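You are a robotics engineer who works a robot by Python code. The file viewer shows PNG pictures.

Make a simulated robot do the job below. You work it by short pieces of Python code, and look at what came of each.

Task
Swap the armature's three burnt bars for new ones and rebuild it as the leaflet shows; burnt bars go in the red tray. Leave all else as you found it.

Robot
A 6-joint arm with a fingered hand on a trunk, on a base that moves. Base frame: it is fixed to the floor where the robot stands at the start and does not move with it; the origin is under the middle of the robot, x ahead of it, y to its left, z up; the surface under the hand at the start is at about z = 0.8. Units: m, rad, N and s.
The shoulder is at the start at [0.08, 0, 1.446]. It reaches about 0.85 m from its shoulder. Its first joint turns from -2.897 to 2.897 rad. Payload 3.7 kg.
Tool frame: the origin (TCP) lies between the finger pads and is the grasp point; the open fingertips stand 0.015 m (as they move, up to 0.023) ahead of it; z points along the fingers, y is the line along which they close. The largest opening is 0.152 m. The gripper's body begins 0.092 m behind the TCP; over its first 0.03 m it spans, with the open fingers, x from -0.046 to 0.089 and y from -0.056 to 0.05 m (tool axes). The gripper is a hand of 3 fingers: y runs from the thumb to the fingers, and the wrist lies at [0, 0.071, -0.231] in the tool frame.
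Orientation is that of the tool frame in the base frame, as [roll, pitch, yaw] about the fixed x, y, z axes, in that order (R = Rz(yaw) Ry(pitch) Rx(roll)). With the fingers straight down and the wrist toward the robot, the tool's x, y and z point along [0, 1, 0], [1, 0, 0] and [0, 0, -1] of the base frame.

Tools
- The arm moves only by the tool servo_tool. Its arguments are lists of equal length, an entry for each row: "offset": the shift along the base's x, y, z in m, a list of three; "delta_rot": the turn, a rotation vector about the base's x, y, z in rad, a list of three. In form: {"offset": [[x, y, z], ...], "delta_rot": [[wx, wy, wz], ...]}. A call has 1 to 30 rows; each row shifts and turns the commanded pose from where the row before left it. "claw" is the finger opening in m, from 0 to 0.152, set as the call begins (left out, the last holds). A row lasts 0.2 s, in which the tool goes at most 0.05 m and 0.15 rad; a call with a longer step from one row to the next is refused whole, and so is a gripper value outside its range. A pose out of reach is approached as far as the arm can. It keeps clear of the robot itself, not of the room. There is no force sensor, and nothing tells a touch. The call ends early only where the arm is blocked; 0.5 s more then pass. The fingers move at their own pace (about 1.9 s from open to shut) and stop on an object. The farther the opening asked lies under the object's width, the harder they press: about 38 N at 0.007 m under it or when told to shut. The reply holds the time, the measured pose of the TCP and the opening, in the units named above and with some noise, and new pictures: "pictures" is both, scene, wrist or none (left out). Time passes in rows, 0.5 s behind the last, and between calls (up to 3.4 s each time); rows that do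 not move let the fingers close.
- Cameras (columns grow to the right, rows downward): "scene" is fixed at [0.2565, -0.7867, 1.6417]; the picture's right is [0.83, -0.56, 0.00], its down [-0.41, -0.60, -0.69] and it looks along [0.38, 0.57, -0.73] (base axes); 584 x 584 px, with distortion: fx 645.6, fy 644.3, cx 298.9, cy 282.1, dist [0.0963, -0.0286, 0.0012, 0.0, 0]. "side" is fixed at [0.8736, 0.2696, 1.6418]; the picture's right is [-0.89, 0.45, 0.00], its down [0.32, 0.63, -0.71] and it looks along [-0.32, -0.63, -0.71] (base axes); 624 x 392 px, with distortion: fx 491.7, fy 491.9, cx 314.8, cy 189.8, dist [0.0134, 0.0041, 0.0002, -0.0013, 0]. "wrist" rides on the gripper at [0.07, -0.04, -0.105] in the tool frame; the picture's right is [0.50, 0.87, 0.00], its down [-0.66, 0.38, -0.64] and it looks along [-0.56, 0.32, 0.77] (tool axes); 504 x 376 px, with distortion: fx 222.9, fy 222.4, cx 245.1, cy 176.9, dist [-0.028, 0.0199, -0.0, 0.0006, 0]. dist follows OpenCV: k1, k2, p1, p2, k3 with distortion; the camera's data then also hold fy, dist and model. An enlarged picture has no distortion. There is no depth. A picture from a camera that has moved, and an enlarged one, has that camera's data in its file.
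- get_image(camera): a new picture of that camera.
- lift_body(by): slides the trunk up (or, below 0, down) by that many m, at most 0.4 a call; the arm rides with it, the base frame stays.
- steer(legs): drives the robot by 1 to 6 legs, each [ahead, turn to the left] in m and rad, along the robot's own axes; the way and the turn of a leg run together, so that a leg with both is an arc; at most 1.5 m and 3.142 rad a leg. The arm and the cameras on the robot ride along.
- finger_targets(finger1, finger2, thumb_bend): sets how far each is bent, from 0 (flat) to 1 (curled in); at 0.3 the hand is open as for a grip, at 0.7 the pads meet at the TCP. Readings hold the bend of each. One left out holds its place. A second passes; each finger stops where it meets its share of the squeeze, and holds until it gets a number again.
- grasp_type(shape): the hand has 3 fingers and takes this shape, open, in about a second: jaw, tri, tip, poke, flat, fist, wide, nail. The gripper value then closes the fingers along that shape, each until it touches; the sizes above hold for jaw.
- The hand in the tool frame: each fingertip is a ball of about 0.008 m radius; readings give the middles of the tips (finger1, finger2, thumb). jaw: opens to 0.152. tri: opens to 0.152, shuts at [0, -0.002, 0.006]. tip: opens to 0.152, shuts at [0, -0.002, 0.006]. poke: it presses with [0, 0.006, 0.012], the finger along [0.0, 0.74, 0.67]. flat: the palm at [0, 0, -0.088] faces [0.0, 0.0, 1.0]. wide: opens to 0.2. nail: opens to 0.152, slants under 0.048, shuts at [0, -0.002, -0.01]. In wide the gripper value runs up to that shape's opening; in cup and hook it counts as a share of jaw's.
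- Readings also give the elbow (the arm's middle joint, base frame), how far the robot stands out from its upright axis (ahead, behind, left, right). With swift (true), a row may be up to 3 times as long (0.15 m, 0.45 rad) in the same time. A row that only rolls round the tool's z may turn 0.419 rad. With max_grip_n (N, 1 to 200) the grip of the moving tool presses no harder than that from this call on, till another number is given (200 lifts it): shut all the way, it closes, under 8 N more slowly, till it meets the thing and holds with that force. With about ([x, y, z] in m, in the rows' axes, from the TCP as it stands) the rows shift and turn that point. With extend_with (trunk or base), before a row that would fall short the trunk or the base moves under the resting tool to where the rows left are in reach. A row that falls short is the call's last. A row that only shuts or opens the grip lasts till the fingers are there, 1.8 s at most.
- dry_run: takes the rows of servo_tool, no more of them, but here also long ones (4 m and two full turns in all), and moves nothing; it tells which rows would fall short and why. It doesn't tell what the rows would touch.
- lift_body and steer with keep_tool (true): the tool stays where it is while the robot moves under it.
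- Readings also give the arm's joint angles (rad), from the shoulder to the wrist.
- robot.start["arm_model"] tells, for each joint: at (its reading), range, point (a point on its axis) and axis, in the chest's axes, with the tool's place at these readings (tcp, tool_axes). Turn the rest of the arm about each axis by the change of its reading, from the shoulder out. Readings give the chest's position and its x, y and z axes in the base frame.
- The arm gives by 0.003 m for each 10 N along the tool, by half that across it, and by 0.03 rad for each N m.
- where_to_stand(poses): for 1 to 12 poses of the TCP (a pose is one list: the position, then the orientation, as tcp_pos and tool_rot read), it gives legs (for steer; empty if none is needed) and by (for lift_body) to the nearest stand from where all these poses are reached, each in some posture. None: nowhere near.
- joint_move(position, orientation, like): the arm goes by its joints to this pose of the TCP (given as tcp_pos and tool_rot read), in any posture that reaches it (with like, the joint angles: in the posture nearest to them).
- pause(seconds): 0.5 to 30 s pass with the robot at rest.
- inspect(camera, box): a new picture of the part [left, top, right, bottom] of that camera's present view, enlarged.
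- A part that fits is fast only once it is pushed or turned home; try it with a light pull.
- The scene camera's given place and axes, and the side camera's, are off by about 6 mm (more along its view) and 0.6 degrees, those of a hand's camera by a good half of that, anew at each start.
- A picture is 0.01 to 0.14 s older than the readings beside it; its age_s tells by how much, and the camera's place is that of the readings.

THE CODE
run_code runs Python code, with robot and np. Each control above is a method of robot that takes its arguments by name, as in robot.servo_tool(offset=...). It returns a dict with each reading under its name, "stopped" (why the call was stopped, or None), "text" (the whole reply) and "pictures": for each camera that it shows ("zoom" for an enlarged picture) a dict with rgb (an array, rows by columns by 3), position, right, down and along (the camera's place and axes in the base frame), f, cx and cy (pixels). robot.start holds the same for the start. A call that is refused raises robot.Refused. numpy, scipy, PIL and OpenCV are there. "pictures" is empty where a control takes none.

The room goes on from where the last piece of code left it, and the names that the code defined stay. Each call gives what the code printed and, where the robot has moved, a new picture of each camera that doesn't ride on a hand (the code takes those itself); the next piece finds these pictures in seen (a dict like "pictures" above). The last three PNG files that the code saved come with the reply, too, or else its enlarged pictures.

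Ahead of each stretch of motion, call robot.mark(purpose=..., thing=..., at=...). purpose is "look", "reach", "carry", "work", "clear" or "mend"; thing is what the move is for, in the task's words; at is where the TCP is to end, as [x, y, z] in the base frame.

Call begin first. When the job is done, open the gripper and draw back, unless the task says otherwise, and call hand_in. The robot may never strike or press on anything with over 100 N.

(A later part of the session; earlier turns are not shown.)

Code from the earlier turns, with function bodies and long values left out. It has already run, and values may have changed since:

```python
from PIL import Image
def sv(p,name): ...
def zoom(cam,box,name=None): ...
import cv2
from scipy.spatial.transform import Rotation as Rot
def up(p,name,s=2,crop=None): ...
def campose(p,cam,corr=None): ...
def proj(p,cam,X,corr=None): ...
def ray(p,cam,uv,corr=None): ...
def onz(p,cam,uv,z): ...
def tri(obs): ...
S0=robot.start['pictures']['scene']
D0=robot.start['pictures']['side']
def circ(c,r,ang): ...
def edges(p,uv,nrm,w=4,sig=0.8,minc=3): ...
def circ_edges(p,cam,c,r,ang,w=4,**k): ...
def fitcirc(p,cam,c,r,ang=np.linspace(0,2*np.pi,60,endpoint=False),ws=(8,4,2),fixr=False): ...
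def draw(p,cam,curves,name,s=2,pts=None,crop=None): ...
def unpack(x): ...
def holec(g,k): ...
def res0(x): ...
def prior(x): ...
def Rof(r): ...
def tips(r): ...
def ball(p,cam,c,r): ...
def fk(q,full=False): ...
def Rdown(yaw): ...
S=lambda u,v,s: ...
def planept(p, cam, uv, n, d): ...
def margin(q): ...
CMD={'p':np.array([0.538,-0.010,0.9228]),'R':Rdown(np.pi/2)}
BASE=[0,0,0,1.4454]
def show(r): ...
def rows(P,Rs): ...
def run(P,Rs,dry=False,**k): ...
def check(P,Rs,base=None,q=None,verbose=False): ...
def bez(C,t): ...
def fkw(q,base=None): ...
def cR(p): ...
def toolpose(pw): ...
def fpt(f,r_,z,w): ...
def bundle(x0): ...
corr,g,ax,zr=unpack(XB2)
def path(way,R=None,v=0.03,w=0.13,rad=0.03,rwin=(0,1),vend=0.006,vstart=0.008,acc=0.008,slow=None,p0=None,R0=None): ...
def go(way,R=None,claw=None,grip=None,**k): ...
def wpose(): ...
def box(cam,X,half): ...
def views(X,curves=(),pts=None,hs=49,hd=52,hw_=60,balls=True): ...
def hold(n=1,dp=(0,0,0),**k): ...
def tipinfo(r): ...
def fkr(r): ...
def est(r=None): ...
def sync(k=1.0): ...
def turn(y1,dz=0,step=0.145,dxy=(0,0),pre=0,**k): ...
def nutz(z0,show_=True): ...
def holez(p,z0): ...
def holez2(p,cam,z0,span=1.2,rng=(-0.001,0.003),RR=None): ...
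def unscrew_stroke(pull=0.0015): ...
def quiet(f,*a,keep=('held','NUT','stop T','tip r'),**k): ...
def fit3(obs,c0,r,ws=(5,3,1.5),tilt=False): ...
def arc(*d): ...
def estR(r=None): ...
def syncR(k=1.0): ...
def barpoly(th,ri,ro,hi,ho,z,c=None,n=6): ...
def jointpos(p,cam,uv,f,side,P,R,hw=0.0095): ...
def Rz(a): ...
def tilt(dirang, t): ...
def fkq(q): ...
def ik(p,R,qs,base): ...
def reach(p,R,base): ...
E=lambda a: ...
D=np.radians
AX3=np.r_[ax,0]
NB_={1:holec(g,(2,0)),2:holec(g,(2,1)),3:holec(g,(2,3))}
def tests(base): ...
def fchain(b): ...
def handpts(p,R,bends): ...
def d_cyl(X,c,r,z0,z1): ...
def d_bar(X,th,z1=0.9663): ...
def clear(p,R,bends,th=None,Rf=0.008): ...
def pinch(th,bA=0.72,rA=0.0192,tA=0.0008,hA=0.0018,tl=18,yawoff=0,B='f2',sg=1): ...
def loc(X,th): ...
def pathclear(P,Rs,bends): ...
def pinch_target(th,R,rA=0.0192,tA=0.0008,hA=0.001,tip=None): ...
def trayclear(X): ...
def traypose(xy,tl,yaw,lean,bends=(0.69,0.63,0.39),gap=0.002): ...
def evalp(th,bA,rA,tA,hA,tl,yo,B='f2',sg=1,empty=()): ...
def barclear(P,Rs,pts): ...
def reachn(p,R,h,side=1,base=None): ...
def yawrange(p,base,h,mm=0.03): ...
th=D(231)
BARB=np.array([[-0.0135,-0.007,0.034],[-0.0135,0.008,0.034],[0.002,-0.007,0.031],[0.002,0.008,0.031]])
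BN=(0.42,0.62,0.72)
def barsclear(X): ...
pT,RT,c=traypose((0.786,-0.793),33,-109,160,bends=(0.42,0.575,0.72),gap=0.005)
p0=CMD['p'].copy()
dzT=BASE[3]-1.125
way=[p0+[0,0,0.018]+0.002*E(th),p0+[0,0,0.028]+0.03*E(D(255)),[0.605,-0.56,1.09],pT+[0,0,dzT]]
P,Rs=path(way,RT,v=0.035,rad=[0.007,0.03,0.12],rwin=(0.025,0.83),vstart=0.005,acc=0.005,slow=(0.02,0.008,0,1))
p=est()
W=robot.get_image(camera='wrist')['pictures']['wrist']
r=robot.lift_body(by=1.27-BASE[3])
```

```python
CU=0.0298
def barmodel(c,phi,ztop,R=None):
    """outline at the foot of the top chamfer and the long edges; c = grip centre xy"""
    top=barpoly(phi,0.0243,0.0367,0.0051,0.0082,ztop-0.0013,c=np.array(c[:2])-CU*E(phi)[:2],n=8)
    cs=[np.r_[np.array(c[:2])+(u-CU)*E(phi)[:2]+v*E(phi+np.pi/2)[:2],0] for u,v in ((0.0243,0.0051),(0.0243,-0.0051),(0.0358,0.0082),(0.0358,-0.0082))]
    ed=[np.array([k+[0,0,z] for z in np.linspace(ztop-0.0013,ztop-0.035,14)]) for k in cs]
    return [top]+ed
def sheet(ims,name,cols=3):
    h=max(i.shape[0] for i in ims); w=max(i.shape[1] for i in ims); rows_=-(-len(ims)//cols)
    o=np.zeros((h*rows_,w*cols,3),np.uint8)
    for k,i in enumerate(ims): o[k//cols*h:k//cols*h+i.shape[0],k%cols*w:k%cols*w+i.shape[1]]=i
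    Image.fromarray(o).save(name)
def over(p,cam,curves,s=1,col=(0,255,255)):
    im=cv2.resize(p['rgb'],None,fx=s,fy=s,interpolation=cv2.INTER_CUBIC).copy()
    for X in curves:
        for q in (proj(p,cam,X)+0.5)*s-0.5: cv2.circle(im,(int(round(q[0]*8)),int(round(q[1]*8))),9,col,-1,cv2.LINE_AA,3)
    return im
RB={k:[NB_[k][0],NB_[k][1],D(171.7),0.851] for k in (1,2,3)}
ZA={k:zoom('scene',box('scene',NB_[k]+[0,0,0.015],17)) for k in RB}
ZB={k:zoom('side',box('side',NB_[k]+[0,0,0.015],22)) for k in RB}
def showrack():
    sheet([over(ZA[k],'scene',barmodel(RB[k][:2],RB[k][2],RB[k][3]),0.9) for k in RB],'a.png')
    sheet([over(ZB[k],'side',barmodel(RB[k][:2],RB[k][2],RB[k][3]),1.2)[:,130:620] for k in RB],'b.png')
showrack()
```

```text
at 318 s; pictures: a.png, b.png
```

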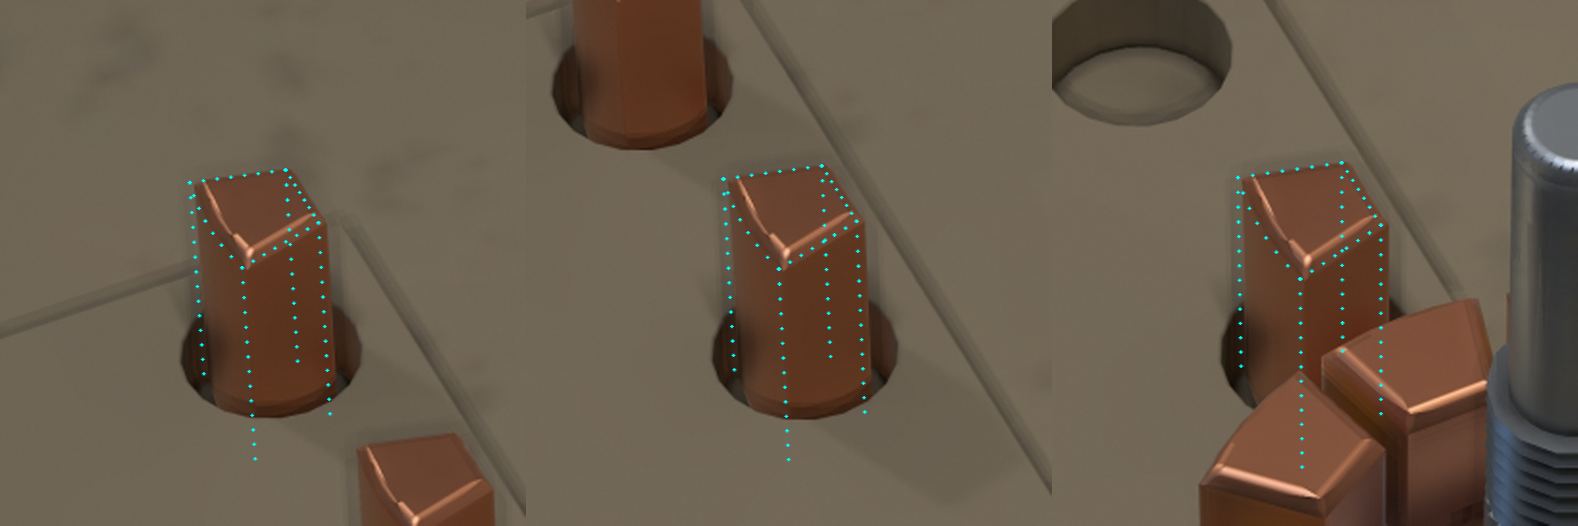

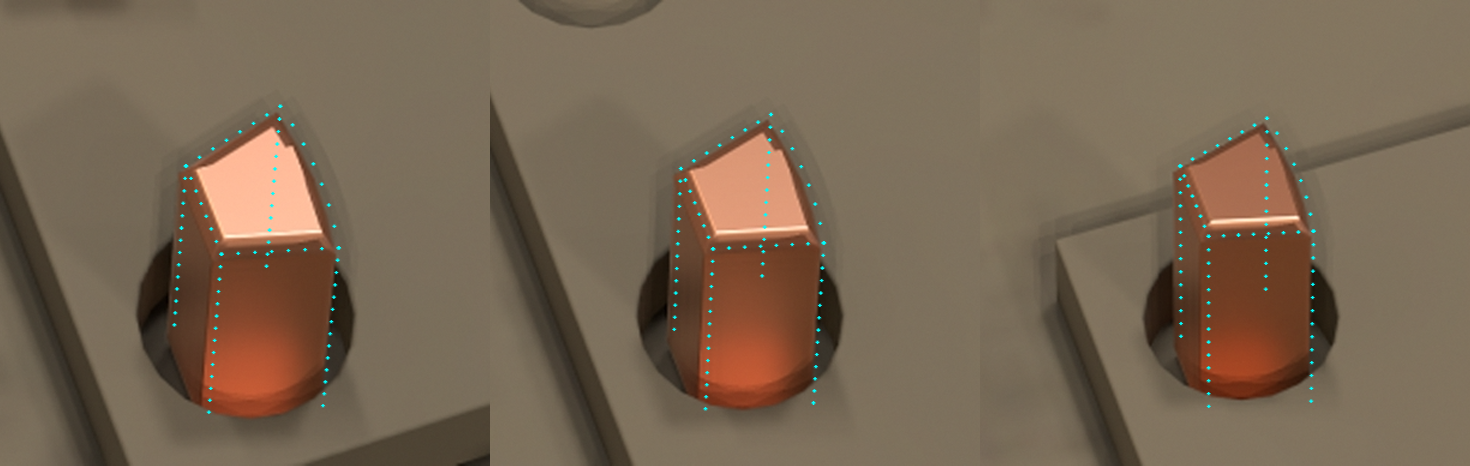

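```python
for k in RB: RB[k][0]+=0.00065; RB[k][1]-=0.0002; RB[k][3]=0.8508
LTL=tri([(S0,'scene',(472,126)),(D0,'side',(93,297))]); LBL=tri([(S0,'scene',(375,272)),(D0,'side',(226,353))]); LBR=onz(S0,'scene',(533,466),LBL[0][2])[0]; print(LTL,LBL,LBR)
LO=LBL[0]; LU=LBR-LO; LV=LTL[0]-LO
def d_leaf(X):
    Q=X-LO; a=np.clip(Q@LU/(LU@LU),0,1); b=np.clip(Q@LV/(LV@LV),0,1); return np.linalg.norm(Q-np.outer(a,LU)-np.outer(b,LV),axis=1)
def bodypts(p,R):
    L=np.array([[0.07,-0.04,-0.105],[0.09,-0.05,-0.12],[0,0,-0.11],[0,0.035,-0.17],[0,0.071,-0.231]]); return p+L@R.T,np.array([0.022,0.025,0.05,0.05,0.06])
def envclear(P,Rs,bends):
    o={'leaf':1e9,'shaft body':1e9,'shaft fing':1e9}
    for p,R in zip(P,Rs):
        H=np.concatenate(handpts(p,R,bends)); B,rr=bodypts(p,R)
        o['leaf']=min(o['leaf'],(d_leaf(H)-0.01).min(),(d_leaf(B)-rr).min())
        o['shaft body']=min(o['shaft body'],(d_cyl(B,ax,0.006,0.9,1.031)-rr).min())
        o['shaft fing']=min(o['shaft fing'],(d_cyl(H,ax,0.006,0.9,1.031)-0.01).min())
    print({k:round(v*1e3) for k,v in o.items()})
sync(0.7); syncR(0.7)
YO=6
def rackpose(k,yo): 
    b=RB[k]; return np.array([b[0],b[1],b[3]-0.004+0.006]),Rdown(b[2]+D(150+yo))
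pG,RG=rackpose(1,YO); print(pG,reachn(pG,RG,BASE[3]))
way=[[0.645,-0.63,1.06],[0.61,-0.33,1.075],[0.64,-0.11,0.97],pG+[0,0,0.028]]
for rw in ((0.0,0.95),(0.3,0.95),(0.5,0.97)):
    P,Rs=path(way,RG,v=0.045,rad=[0.15,0.12,0.06],rwin=rw,vend=0.005); check(P,Rs); envclear(P,Rs,(0.6,0.6,0.6))
```

```text
(array([ 0.9717, -0.1991,  1.0654]), [np.float64(0.0009093568259255241), np.float64(0.0009093568259253764)]) (array([ 0.8228, -0.1803,  0.8088]), [np.float64(0.0012978622455997932), np.float64(0.0012978622455998724)]) [ 0.766  -0.5922  0.8088]
sync mm [-0.8 -0.3  0. ]
syncR [-0.0027 -0.0023 -0.0012]
[ 0.6429 -0.0817  0.8528] (0.1, 4, 2.53)
rows 23 min margin 0.126 joint 7 row 10, max err 0.0000, min elbow 0.66 end q [-0.44  1.02  0.    0.66  0.35 -1.06  2.59]
{'leaf': 153, 'shaft body': 93, 'shaft fing': 31}
rows 24 min margin -0.166 joint 7 row 7, max err 0.0000, min elbow 0.66 end q [-0.44  1.02  0.    0.66  0.35 -1.06  2.59]
{'leaf': 151, 'shaft body': 88, 'shaft fing': 34}
rows 26 min margin -0.319 joint 7 row 11, max err 0.0000, min elbow 0.66 end q [-0.44  1.02  0.    0.66  0.35 -1.06  2.59]
{'leaf': 151, 'shaft body': 80, 'shaft fing': 29}
at 318 s; pictures: none, as the robot has not moved
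```

```python
way=[[0.645,-0.63,1.06],[0.61,-0.33,1.075],[0.64,-0.10,0.97],pG+[0,0,0.04],pG+[0,0,0.01]]
robot.mark(purpose='reach',thing='new bar',at=pG.round(4).tolist())
P,Rs=path(way,RG,v=0.045,rad=[0.15,0.12,0.05,0.02],rwin=(0,0.92),vend=0.005); check(P,Rs); envclear(P,Rs,(0.6,0.6,0.6))
r=run(P,Rs,claw=0.038,max_grip_n=10); BASE[3]=r['chest position'][2]
p=est(); R=estR(); print('est err',((p-CMD['p'])*1e3).round(1)); tipinfo(r)
tp=p+np.array(r['fingertips'])@R.T
V=views(np.r_[RB[1][:2],0.85],curves=barmodel(RB[1][:2],RB[1][2],RB[1][3]),pts=tp,hs=40,hd=45,hw_=70)
```

```text
rows 24 min margin 0.127 joint 7 row 11, max err 0.0000, min elbow 0.57 end q [-0.44  1.03  0.    0.57  0.36 -0.99  2.55]
{'leaf': 153, 'shaft body': 94, 'shaft fing': 29}
t 323.1 stop None tcp [ 0.6431 -0.0811  0.8627] err mm [ 0.2  0.6 -0.1] rot err [ 0.003  0.003 -0.005] open 0.0397 q [-0.44  1.03  0.    0.56  0.37 -0.98  2.56] chest 1.2692
est err [-0.4  1.2 -0.1]
tip r [27.8 25.6 28.1] z [6.  5.8 5.5] centre(tool) mm [ 1.3 -0.9] base [ 1.6  0.1 -0. ] dia 38.3 bend [0.6, 0.6, 0.59]
at 323 s; pictures: scene, side, a.png, b.png, c.png
```

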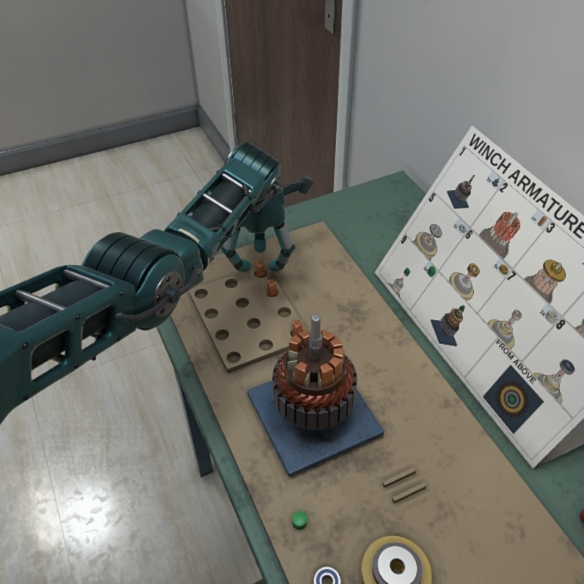

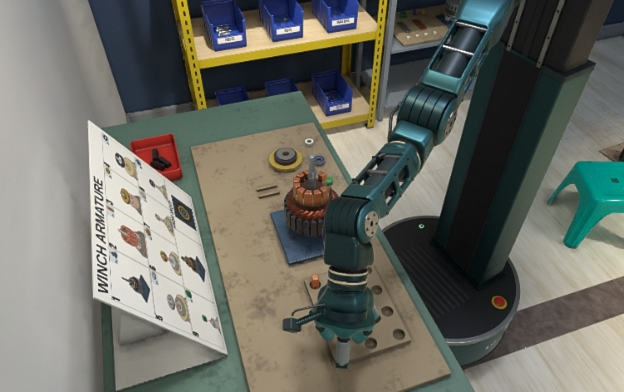

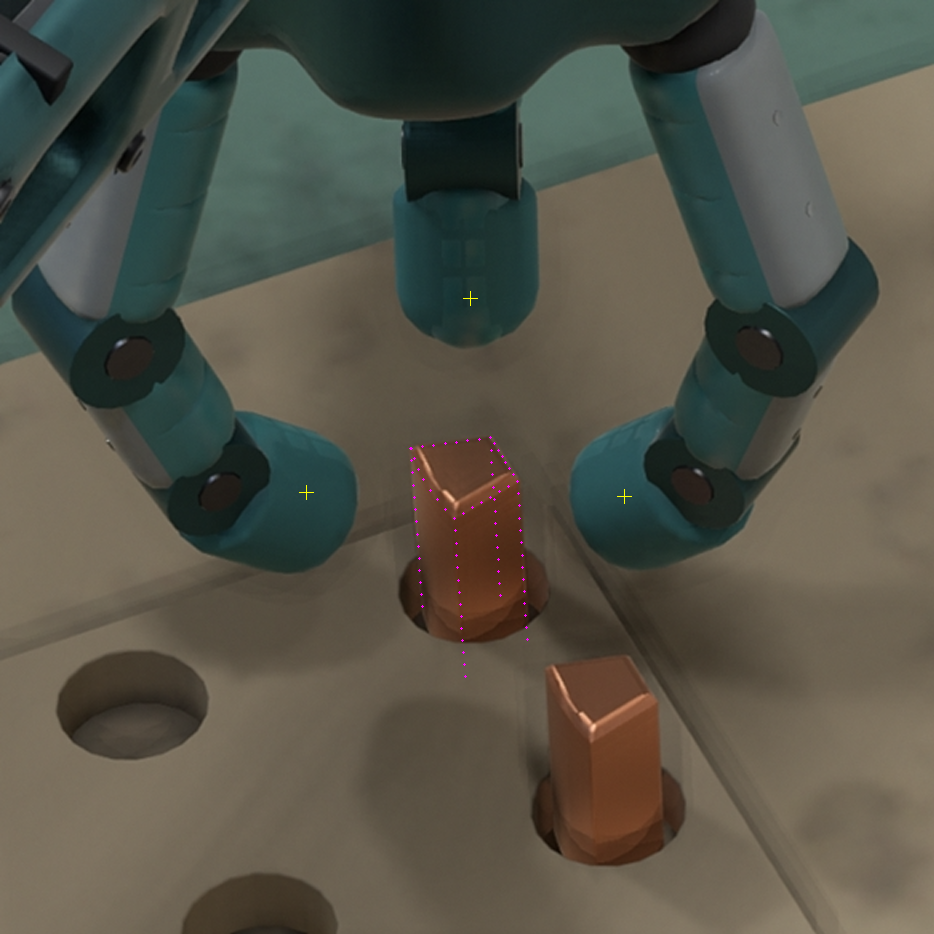

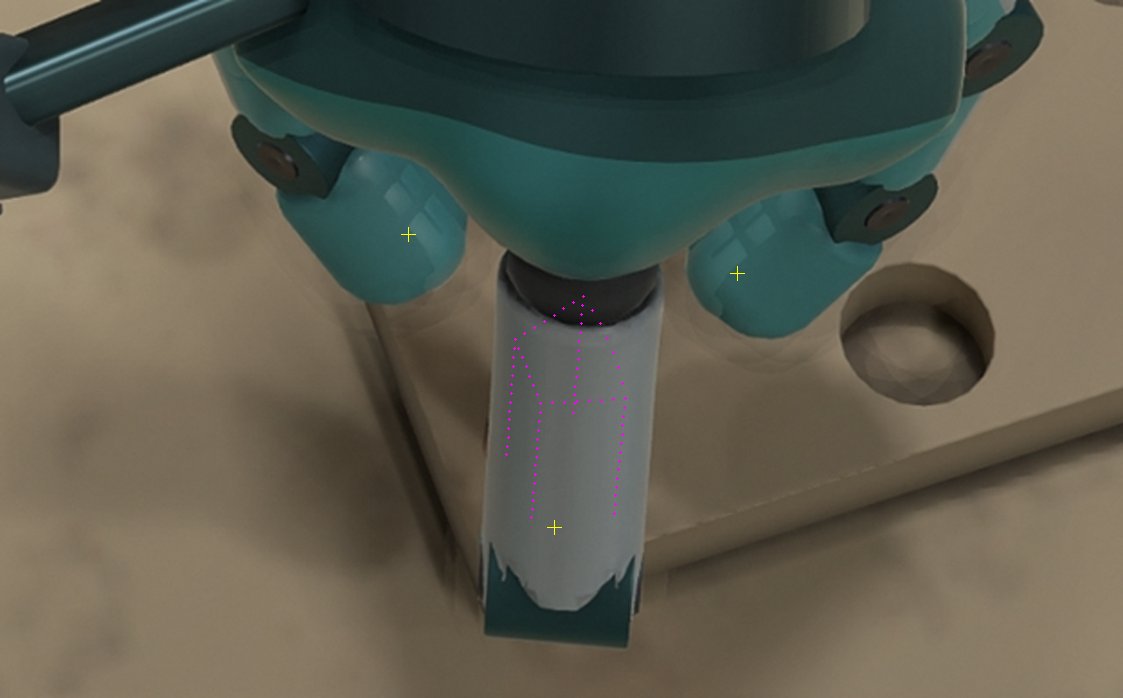

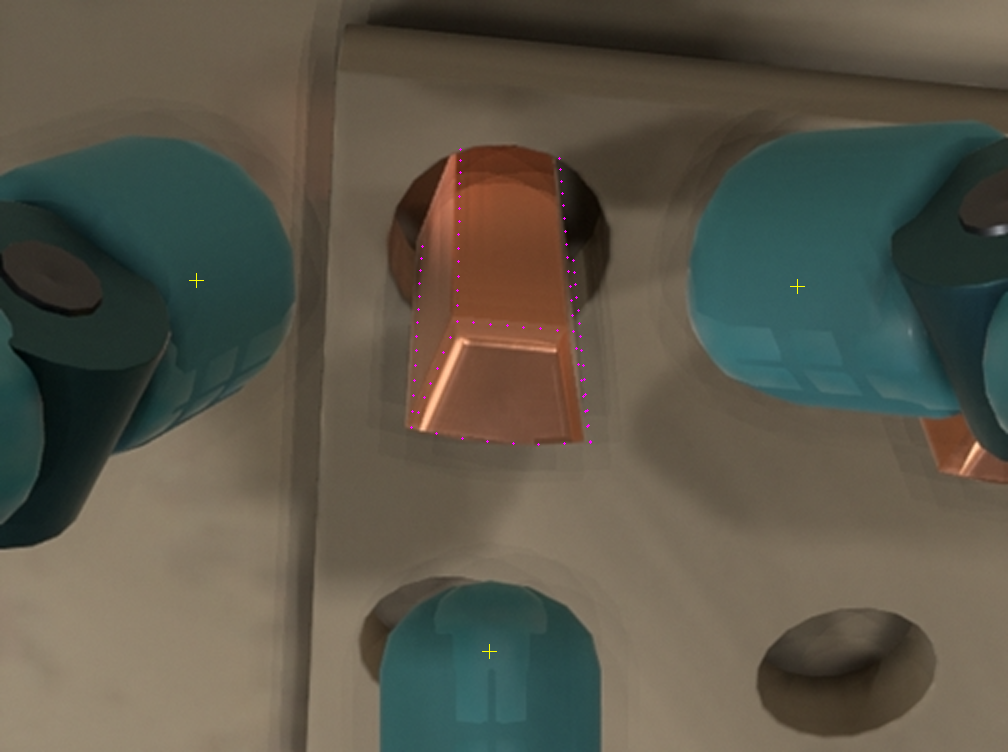

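```python
CMD['p']=CMD['p']+0.7*(p-CMD['p']); syncR(0.7)
pg=pG+0.001*E(RB[1][2]); d=pg-CMD['p']
r=run([CMD['p']+d*np.array([min(1,1.5*f),min(1,1.5*f),f]) for f in (0.4,0.8,1.0)],[RG]*3)
p=est(); print('est err',((p-CMD['p'])*1e3).round(1))
r=hold(1,claw=0.0,max_grip_n=8); tipinfo(r)
p=est(); R=estR(); print('est err',((p-CMD['p'])*1e3).round(1))
tp=p+np.array(r['fingertips'])@R.T; print(tp)
V=views(np.r_[RB[1][:2],0.845],curves=barmodel(RB[1][:2],RB[1][2],RB[1][3]),pts=tp,hs=30,hd=45,hw_=55)
```

```text
syncR [ 0.0018  0.0032 -0.0028]
t 324.0 stop None tcp [ 0.6427 -0.0822  0.8535] err mm [ 0.8 -0.6  0.7] rot err [-0.001 -0.003 -0.002] open 0.0397 q [-0.44  1.02  0.    0.54  0.37 -0.95  2.54] chest 1.2692
est err [ 0.7 -0.8  1. ]
t 326.0 stop None tcp [ 0.6433 -0.0822  0.8531] err mm [ 1.4 -0.6  0.3] rot err [-0.001 -0.003 -0.002] open 0.0118 q [-0.44  1.02  0.    0.54  0.37 -0.95  2.54] chest 1.2692
tip r [11.2 12.6 14. ] z [6.5 4.8 6.1] centre(tool) mm [-0.9 -1.3] base [-0.   1.6 -0. ] dia 9.4 bend [0.68, 0.68, 0.67]
est err [ 0.6 -0.8  0.9]
[[ 0.6478 -0.0923  0.8472]
 [ 0.63   -0.083   0.8489]
 [ 0.6502 -0.0707  0.8476]]
at 326 s; pictures: scene, side, a.png, b.png, c.png
```

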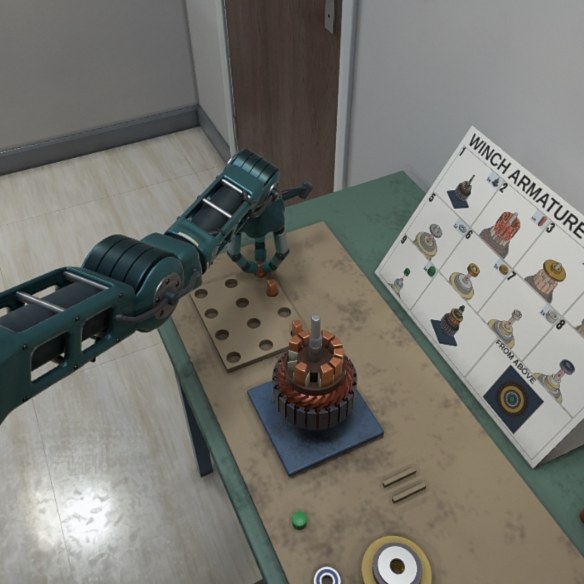

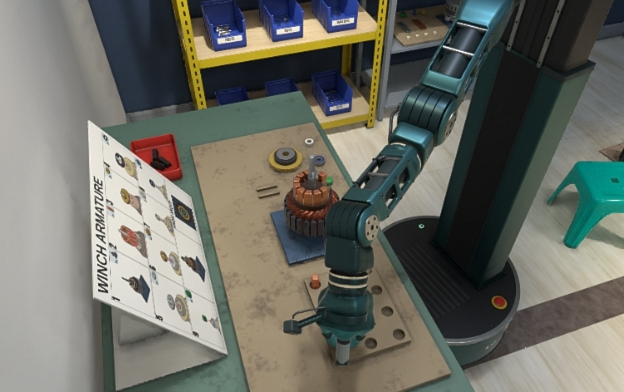

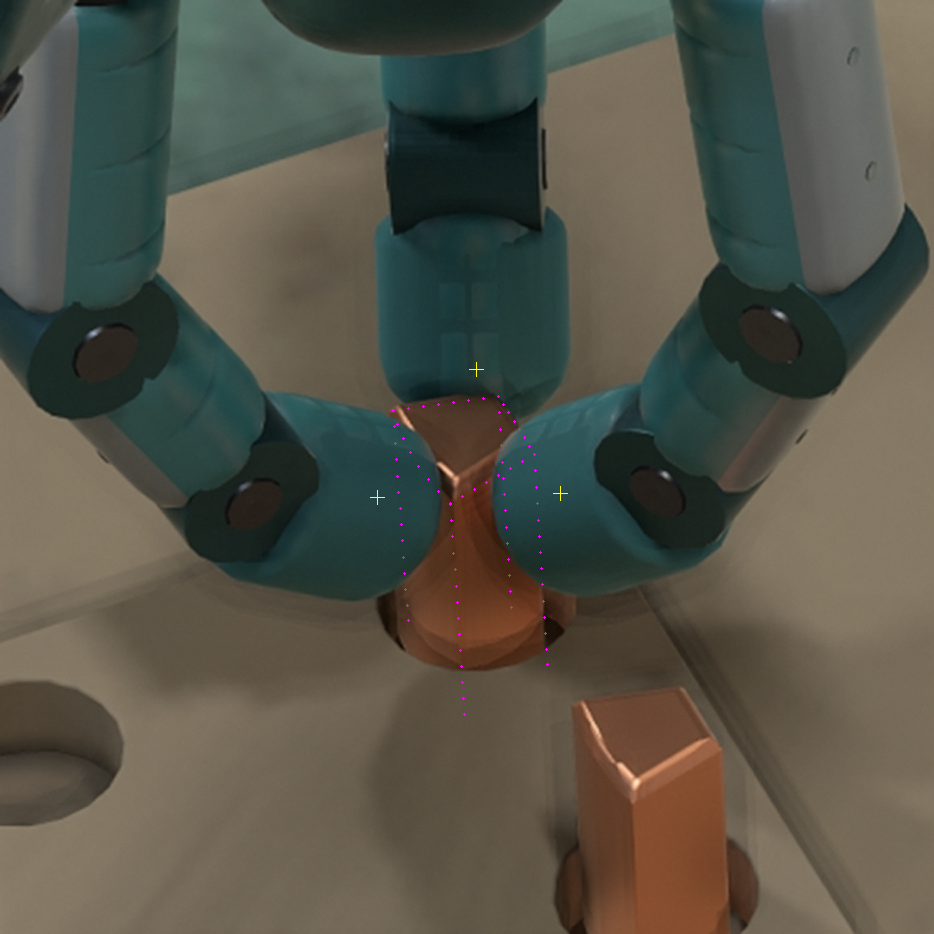

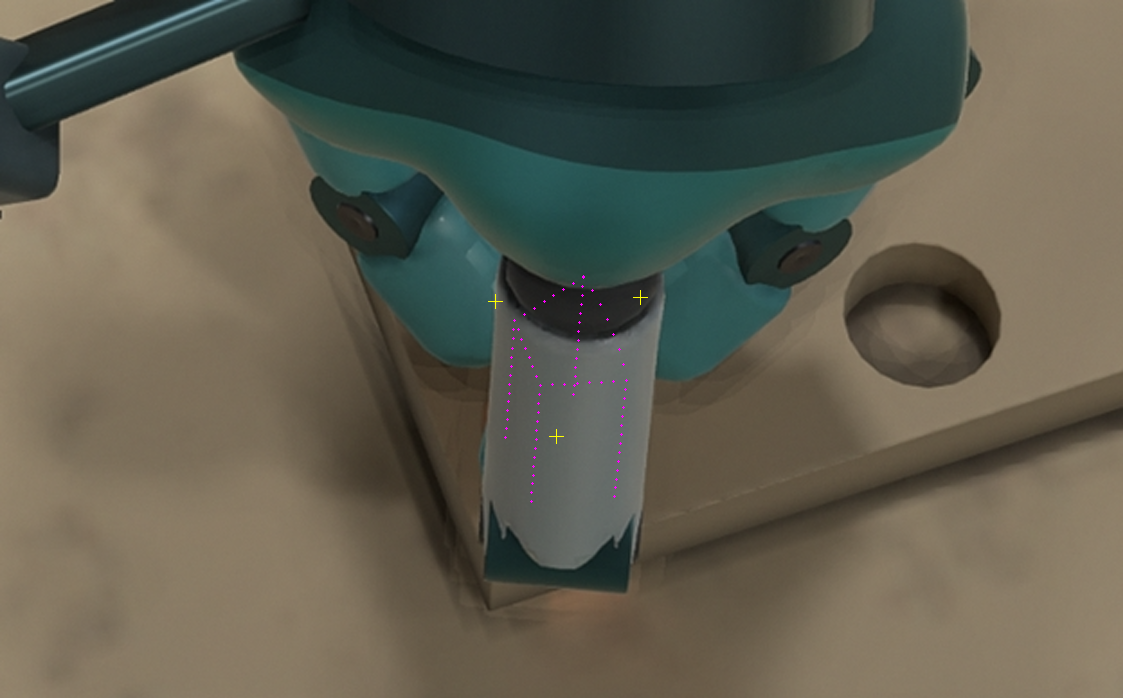

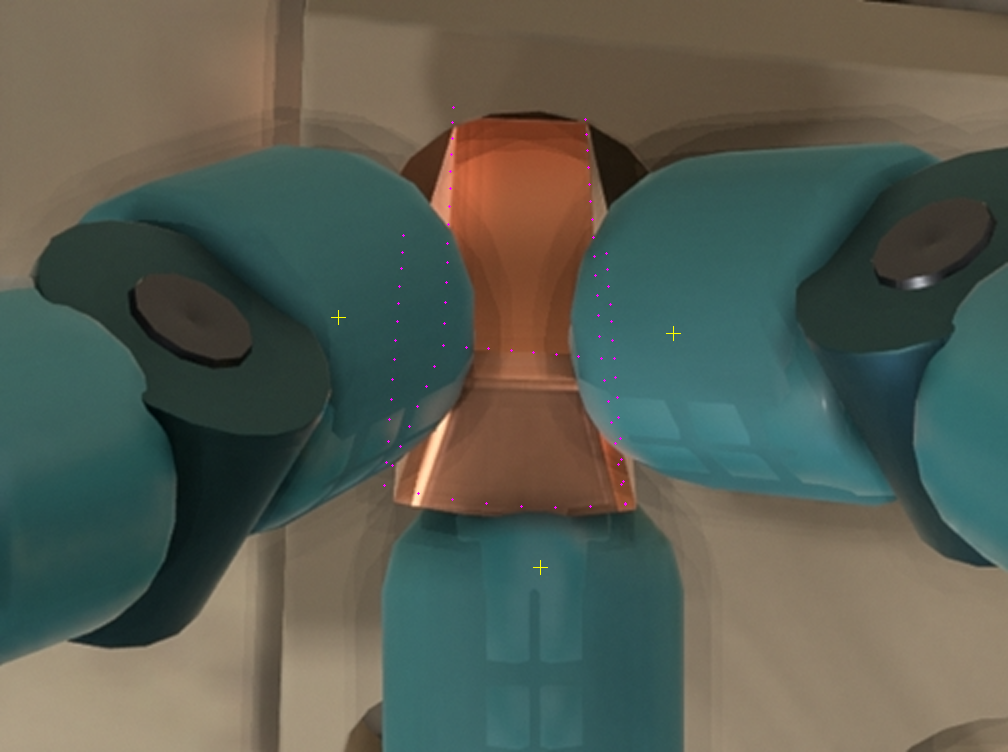

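```python
CMD['p']=CMD['p']+0.7*(p-CMD['p'])
robot.mark(purpose='carry',thing='new bar',at=(AX3+CU*E(D(141))+[0,0,0.98]).round(4).tolist())
r=robot.lift_body(by=1.42-BASE[3])
CMD['p']=CMD['p']+[0,0,r['chest position'][2]-BASE[3]]; BASE[3]=r['chest position'][2]; show(r); tipinfo(r)
p=est(); R=estR(); print('est err',((p-CMD['p'])*1e3).round(1))
bm=barmodel(p[:2]+0.0005*E(D(-8)) [:2],D(175),p[2]-0.003)
V=views(p+[0,0,-0.015],curves=bm,hs=30,hd=45,hw_=55)
```

```text
t 328.5 stop None tcp [ 0.6437 -0.0827  1.0039] err mm [ 1.4 -0.5  0.1] rot err [-0.001 -0.003 -0.002] open 0.011 q [-0.44  1.02  0.    0.53  0.37 -0.95  2.54] chest 1.4196
tip r [11.2 13.3 14. ] z [6.5 5.9 6.1] centre(tool) mm [-1.3 -1.2] base [-0.5  1.7 -0. ] dia 9.8 bend [0.68, 0.68, 0.67]
est err [ 1.1 -0.2  0.4]
at 328 s; pictures: scene, side, a.png, b.png, c.png
```

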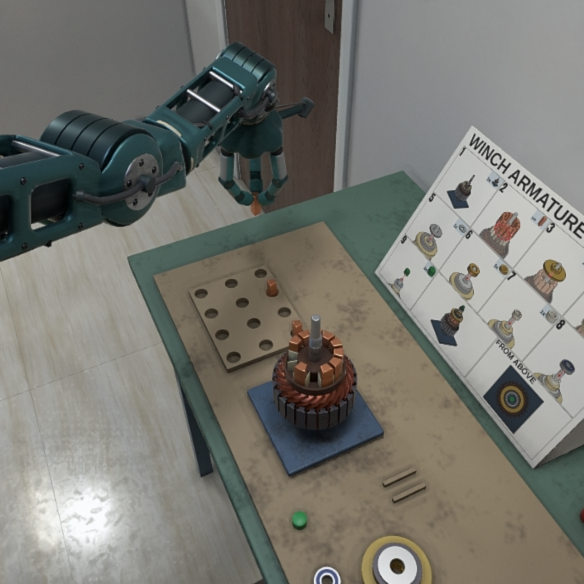

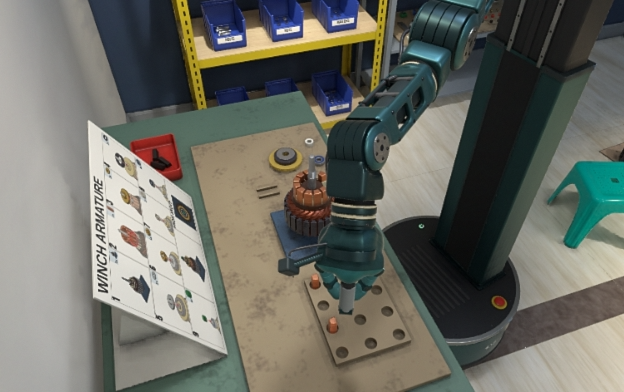

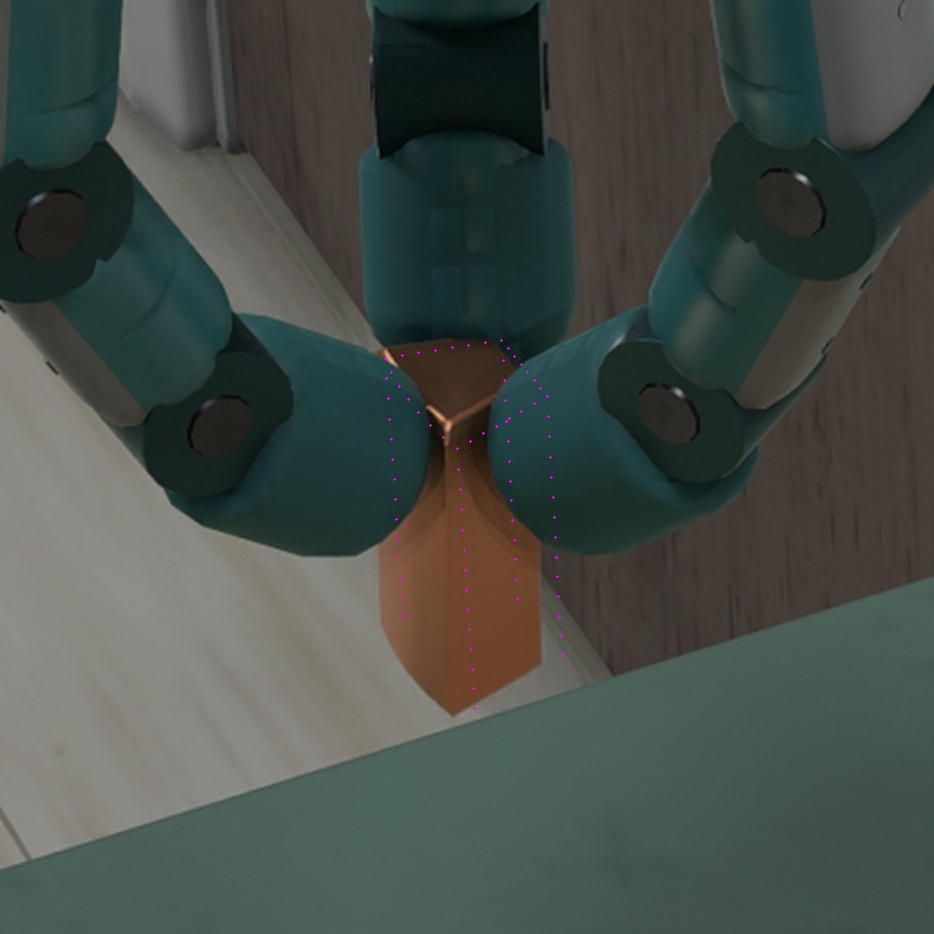

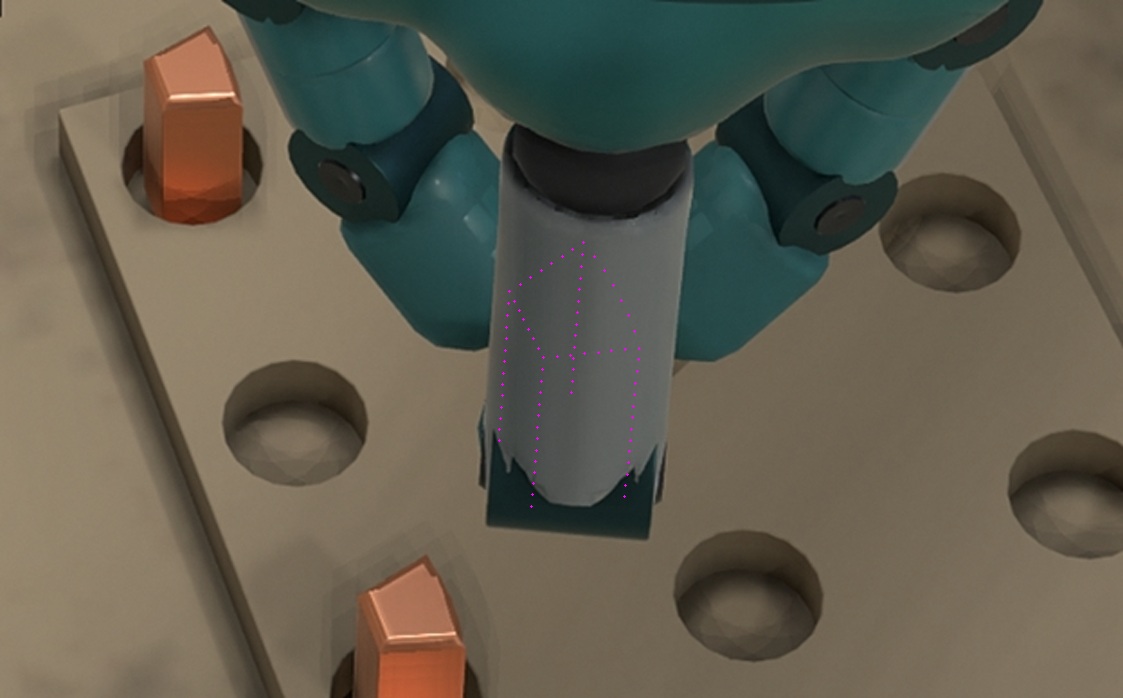

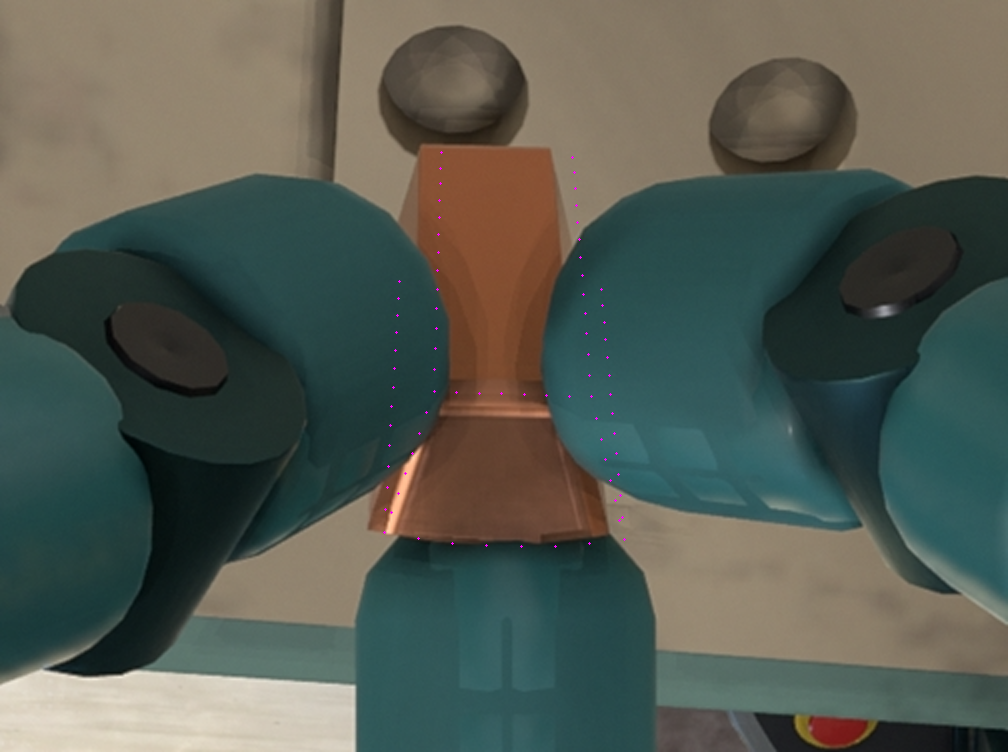

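```python
from scipy.optimize import least_squares
def bpt(name,L):
    u,v={'o':(0.0358,0.0082),'i':(0.0243,0.0051)}[name[1]]
    return np.array([u-CU,v*(1 if name[2]=='+' else -1),-L if name[0]=='b' else -0.0013])
def fitbar(obs,X0,phi0,L=None):
    def pose(x): return np.array(X0)+x[:3]*1e-3,Rot.from_rotvec(x[3:6]*0.02).as_matrix()@Rz(phi0),(0.035+x[6]*1e-3 if L is None else L)
    def res(x):
        c,Rb,L_=pose(x); o=[]
        for pic,cam,nm,uv in obs:
            X=c+Rb@bpt(nm,L_); C,d=ray(pic,cam,uv); e=(X-C)-((X-C)@d[0])*d[0]; o+=list(e*1e3)
        return np.r_[o,0.02*x]
    s=least_squares(res,np.zeros(7)); c,Rb,L_=pose(s.x)
    print('top centre',c.round(4),'phi',round(np.degrees(np.arctan2(Rb[1,0],Rb[0,0])),1),'axis',Rb[:,2].round(3),'L',round(L_*1e3,1),'res',np.linalg.norm(s.fun[:-7].reshape(-1,3),axis=1).round(2))
    return c,Rb,L_
obs=[(V['scene'],'scene',n,S(u,v,1.6)) for n,u,v in (('bo+',454,716),('bo-',380,622),('bi+',542,662),('to+',446,444))]+[(V['wrist'],'wrist',n,S(u,v,2)) for n,u,v in (('bi-',420,146),('bi+',551,148),('to-',369,529),('to+',607,535))]
c,Rb,LB=fitbar(obs,p-[0,0,0.003],D(175))
pw,Rw=toolpose(V['wrist']); print(p,pw)
cT=R.T@(c-p); RbT=R.T@Rb; print('in tool',(cT*1e3).round(1),RbT.round(3))
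```

```text
top centre [ 0.6439 -0.0813  1.0007] phi 174.2 axis [ 0.026 -0.026  0.999] L 36.7 res [0.16 0.72 0.47 0.4  0.44 0.7  0.23 0.22]
[ 0.6434 -0.0824  1.0042] [ 0.6442 -0.0824  1.0048]
in tool [-0.2 -1.2  3.5] [[-0.893  0.449  0.039]
 [ 0.449  0.893  0.009]
 [-0.031  0.025 -0.999]]
at 328 s; pictures: none, as the robot has not moved
```

```python
CMD['p']=CMD['p']+0.7*(p-CMD['p']); syncR(0.7)
LB=0.037
def slotpose(th,zb,dr=0.001,dphi=0,dt=0):
    """hand pose that holds the bar upright over slot th with its lower end at height zb"""
    Rh=Rz(th+dphi)@RbT.T; ctop=AX3+(CU+dr)*E(th)+dt*E(th+np.pi/2)+[0,0,zb+LB]
    return ctop-Rh@cT,Rh
def heldbar(p,R):
    c=p+R@cT; Rb=R@RbT; o=[]
    for z in (-0.0013,-LB):
        X=barpoly(0,0.0243,0.0367,0.0051,0.0082,z,c=np.array([-CU,0]),n=8); o.append(c+X@Rb.T)
    return o
th=D(141); BG=(0.68,0.68,0.67)
pS,RS=slotpose(th,0.9715,dphi=D(1)); print(pS,reachn(pS,RS,BASE[3]),reachn(pS-[0,0,0.03],RS,BASE[3]),clear(pS-[0,0,0.03],RS,BG))
way=[np.r_[(AX3+0.085*E(D(112)))[:2],1.03],pS+[0,0,0.01]+0.004*E(th),pS]
P,Rs=path(way,RS,v=0.035,rad=[0.06,0.01],rwin=(0,0.92),vend=0.004,vstart=0.006,acc=0.006); check(P,Rs); pathclear(P,Rs,BG)
r=run(P,Rs); BASE[3]=r['chest position'][2]; tipinfo(r)
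p=est(); R=estR(); print('est err',((p-CMD['p'])*1e3).round(1))
V=views(AX3+0.03*E(th)+[0,0,0.97],curves=heldbar(p,R)+[barpoly(th,0.0243,0.0367,0.0051,0.0082,0.951)],hs=40,hd=45,hw_=55)
```

```text
syncR [-0.0015 -0.0017 -0.0026]
[ 0.5356 -0.3438  1.012 ] (0.09, 7, 2.91) (0.11, 7, 2.9) {'f1 shaft': np.float64(10.4), 'f1 ring': np.float64(2.3), 'f2 shaft': np.float64(27.3), 'f2 ring': np.float64(3.4), 'th shaft': np.float64(11.5), 'th ring': np.float64(1.7), 'palm': np.float64(40.0)}
rows 13 min margin 0.024 joint 7 row 8, max err 0.0000, min elbow 0.66 end q [-0.09  0.32  0.    1.93  0.14 -1.57  2.91]
{'f1 shaft': 12.4, 'f1 ring': 32.3, 'f2 shaft': 28.4, 'f2 ring': 31.9, 'th shaft': 13.5, 'th ring': 31.7, 'palm': 62.5}
t 331.6 stop None tcp [ 0.5356 -0.3441  1.0125] err mm [ 0.  -0.3  0.5] rot err [-0.002 -0.002  0.002] open 0.0103 q [-0.09  0.31  0.    1.94  0.14 -1.57  2.91] chest 1.4195
tip r [12.  13.3 13.4] z [7.  5.9 5.9] centre(tool) mm [-0.8 -0.5] base [ 0.1  0.9 -0. ] dia 9.9 bend [0.68, 0.68, 0.67]
est err [-0.6 -0.6 -0.1]
at 332 s; pictures: scene, side, a.png, b.png, c.png
```

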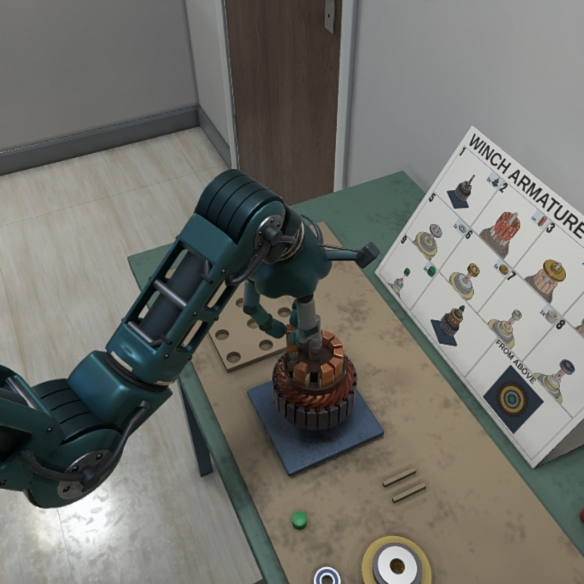

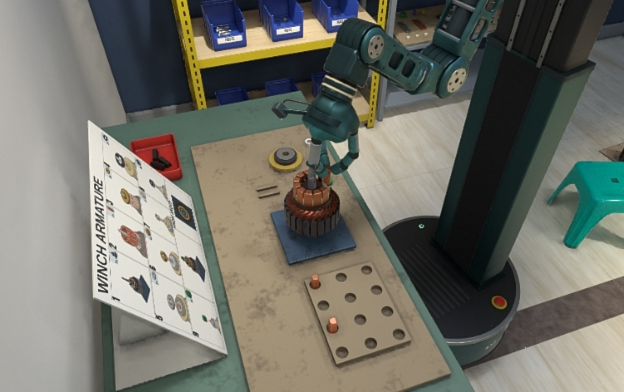

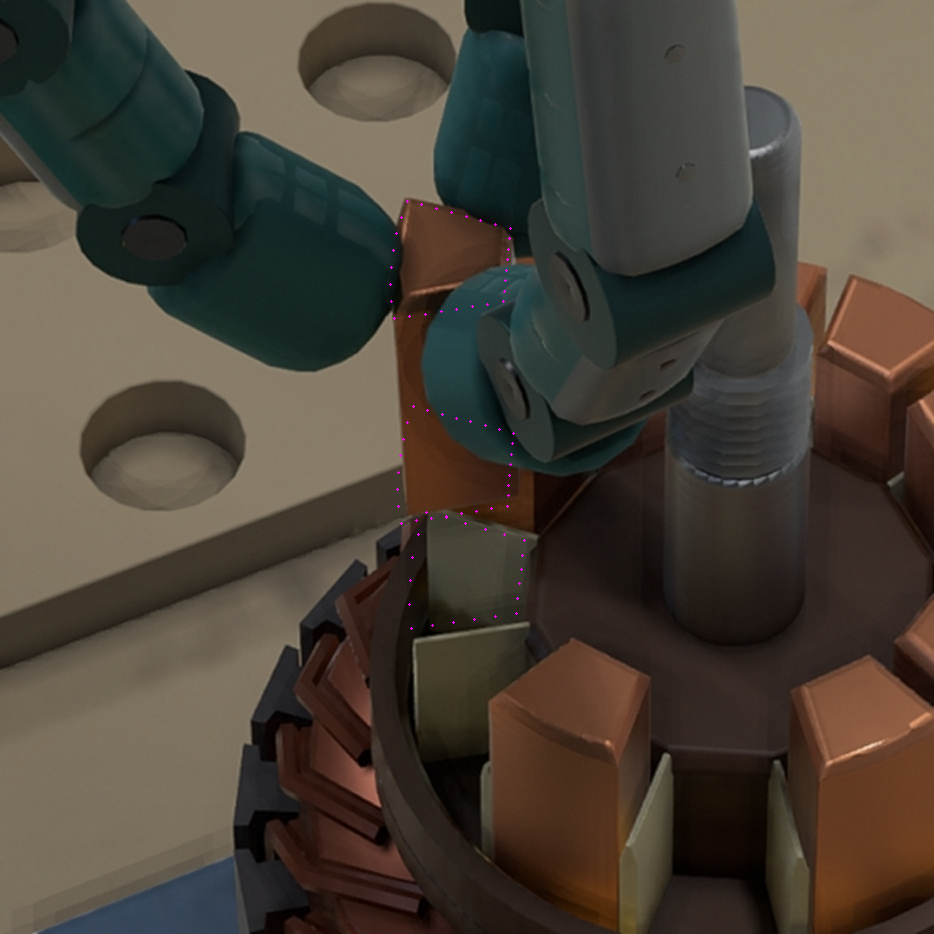

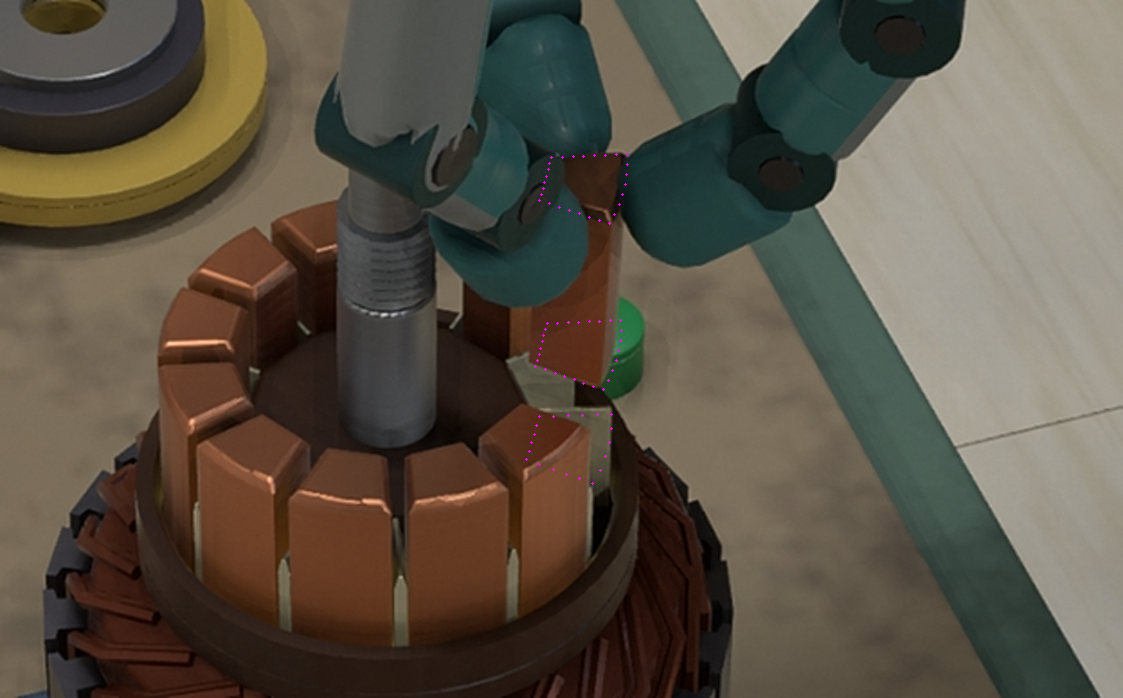

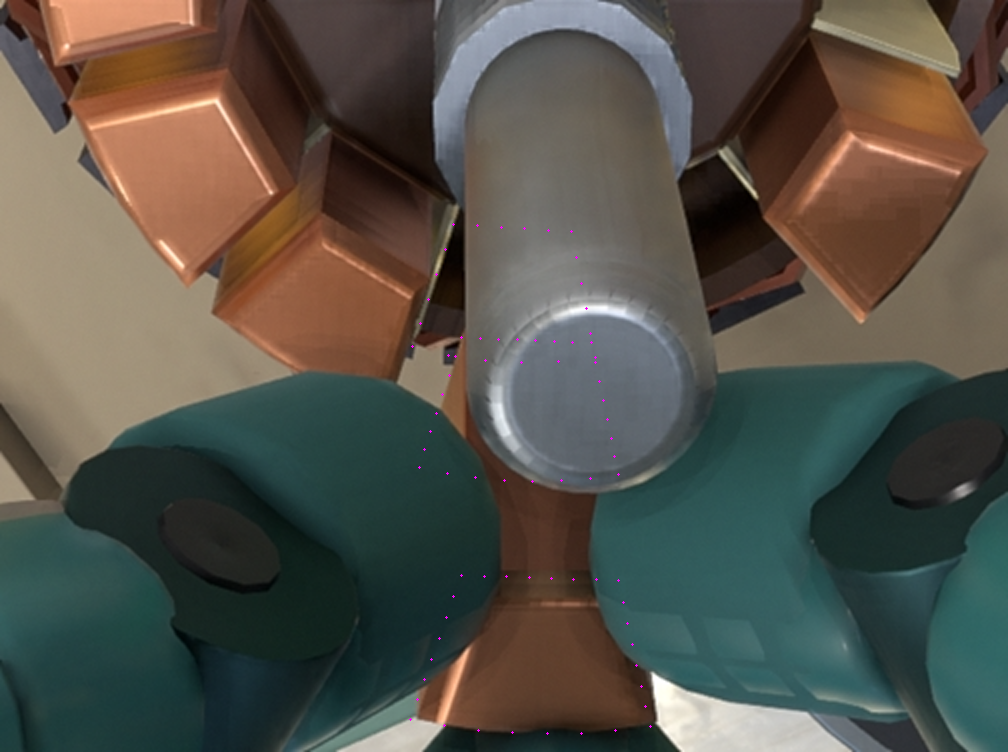

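```python
obs=[(V['scene'],'scene',n,S(u,v,1.6)) for n,u,v in (('bo+',406,515),('bi+',519,505),('to+',393,314))]+[(V['side'],'side',n,S(u,v,1.8)) for n,u,v in (('bo-',599,386),('bi-',531,361),('to-',609,224),('to+',627,158))]
c,Rb,_=fitbar(obs,p+R@cT,th,L=LB)
def slotloc(c,Rb,th): 
    print('top',loc(c,th)-[CU*1e3,0,0],'bottom',loc(c+Rb@[0,0,-LB],th)-[CU*1e3,0,0],'dphi',round(np.degrees((np.arctan2(Rb[1,0],Rb[0,0])-th+np.pi)%(2*np.pi)-np.pi),1))
slotloc(c,Rb,th); slotloc(p+R@cT,R@RbT,th)
```

```text
top centre [ 0.5362 -0.3434  1.0089] phi 141.7 axis [-0.015  0.029  0.999] L 37.0 res [0.6  0.63 0.25 0.37 0.31 0.09 0.6 ]
top [[ 1.2  0.3 43.9]] bottom [[0.1 0.8 6.9]] dphi 0.7
top [[ 1.   0.8 43.4]] bottom [[0.9 0.8 6.4]] dphi 1.1
at 332 s; pictures: none, as the robot has not moved
```

```python
CMD['p']=CMD['p']+0.7*(p-CMD['p'])
pS,RS=slotpose(th,0.958,dr=0.0013,dphi=D(0.3))
d=pS-CMD['p']; r=run([CMD['p']+d*np.array([min(1,2*f),min(1,2*f),f]) for f in (0.25,0.55,0.85,1.0)],[RS]*4)
p=est(); R=estR(); print('est err',((p-CMD['p'])*1e3).round(1)); slotloc(p+R@cT,R@RbT,th)
V=views(AX3+0.03*E(th)+[0,0,0.962],curves=heldbar(p,R),hs=30,hd=35,hw_=55)
```

```text
t 332.9 stop None tcp [ 0.5365 -0.3426  0.9993] err mm [1.2 1.  0.8] rot err [-0.004 -0.004  0.005] open 0.0117 q [-0.1   0.29  0.    1.91  0.13 -1.52  2.92] chest 1.4196
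est err [-0.3  1.6  0.6]
top [[ 2.5 -1.  30.6]] bottom [[ 2.4 -1.  -6.4]] dphi 0.6
at 333 s; pictures: scene, side, a.png, b.png, c.png
```

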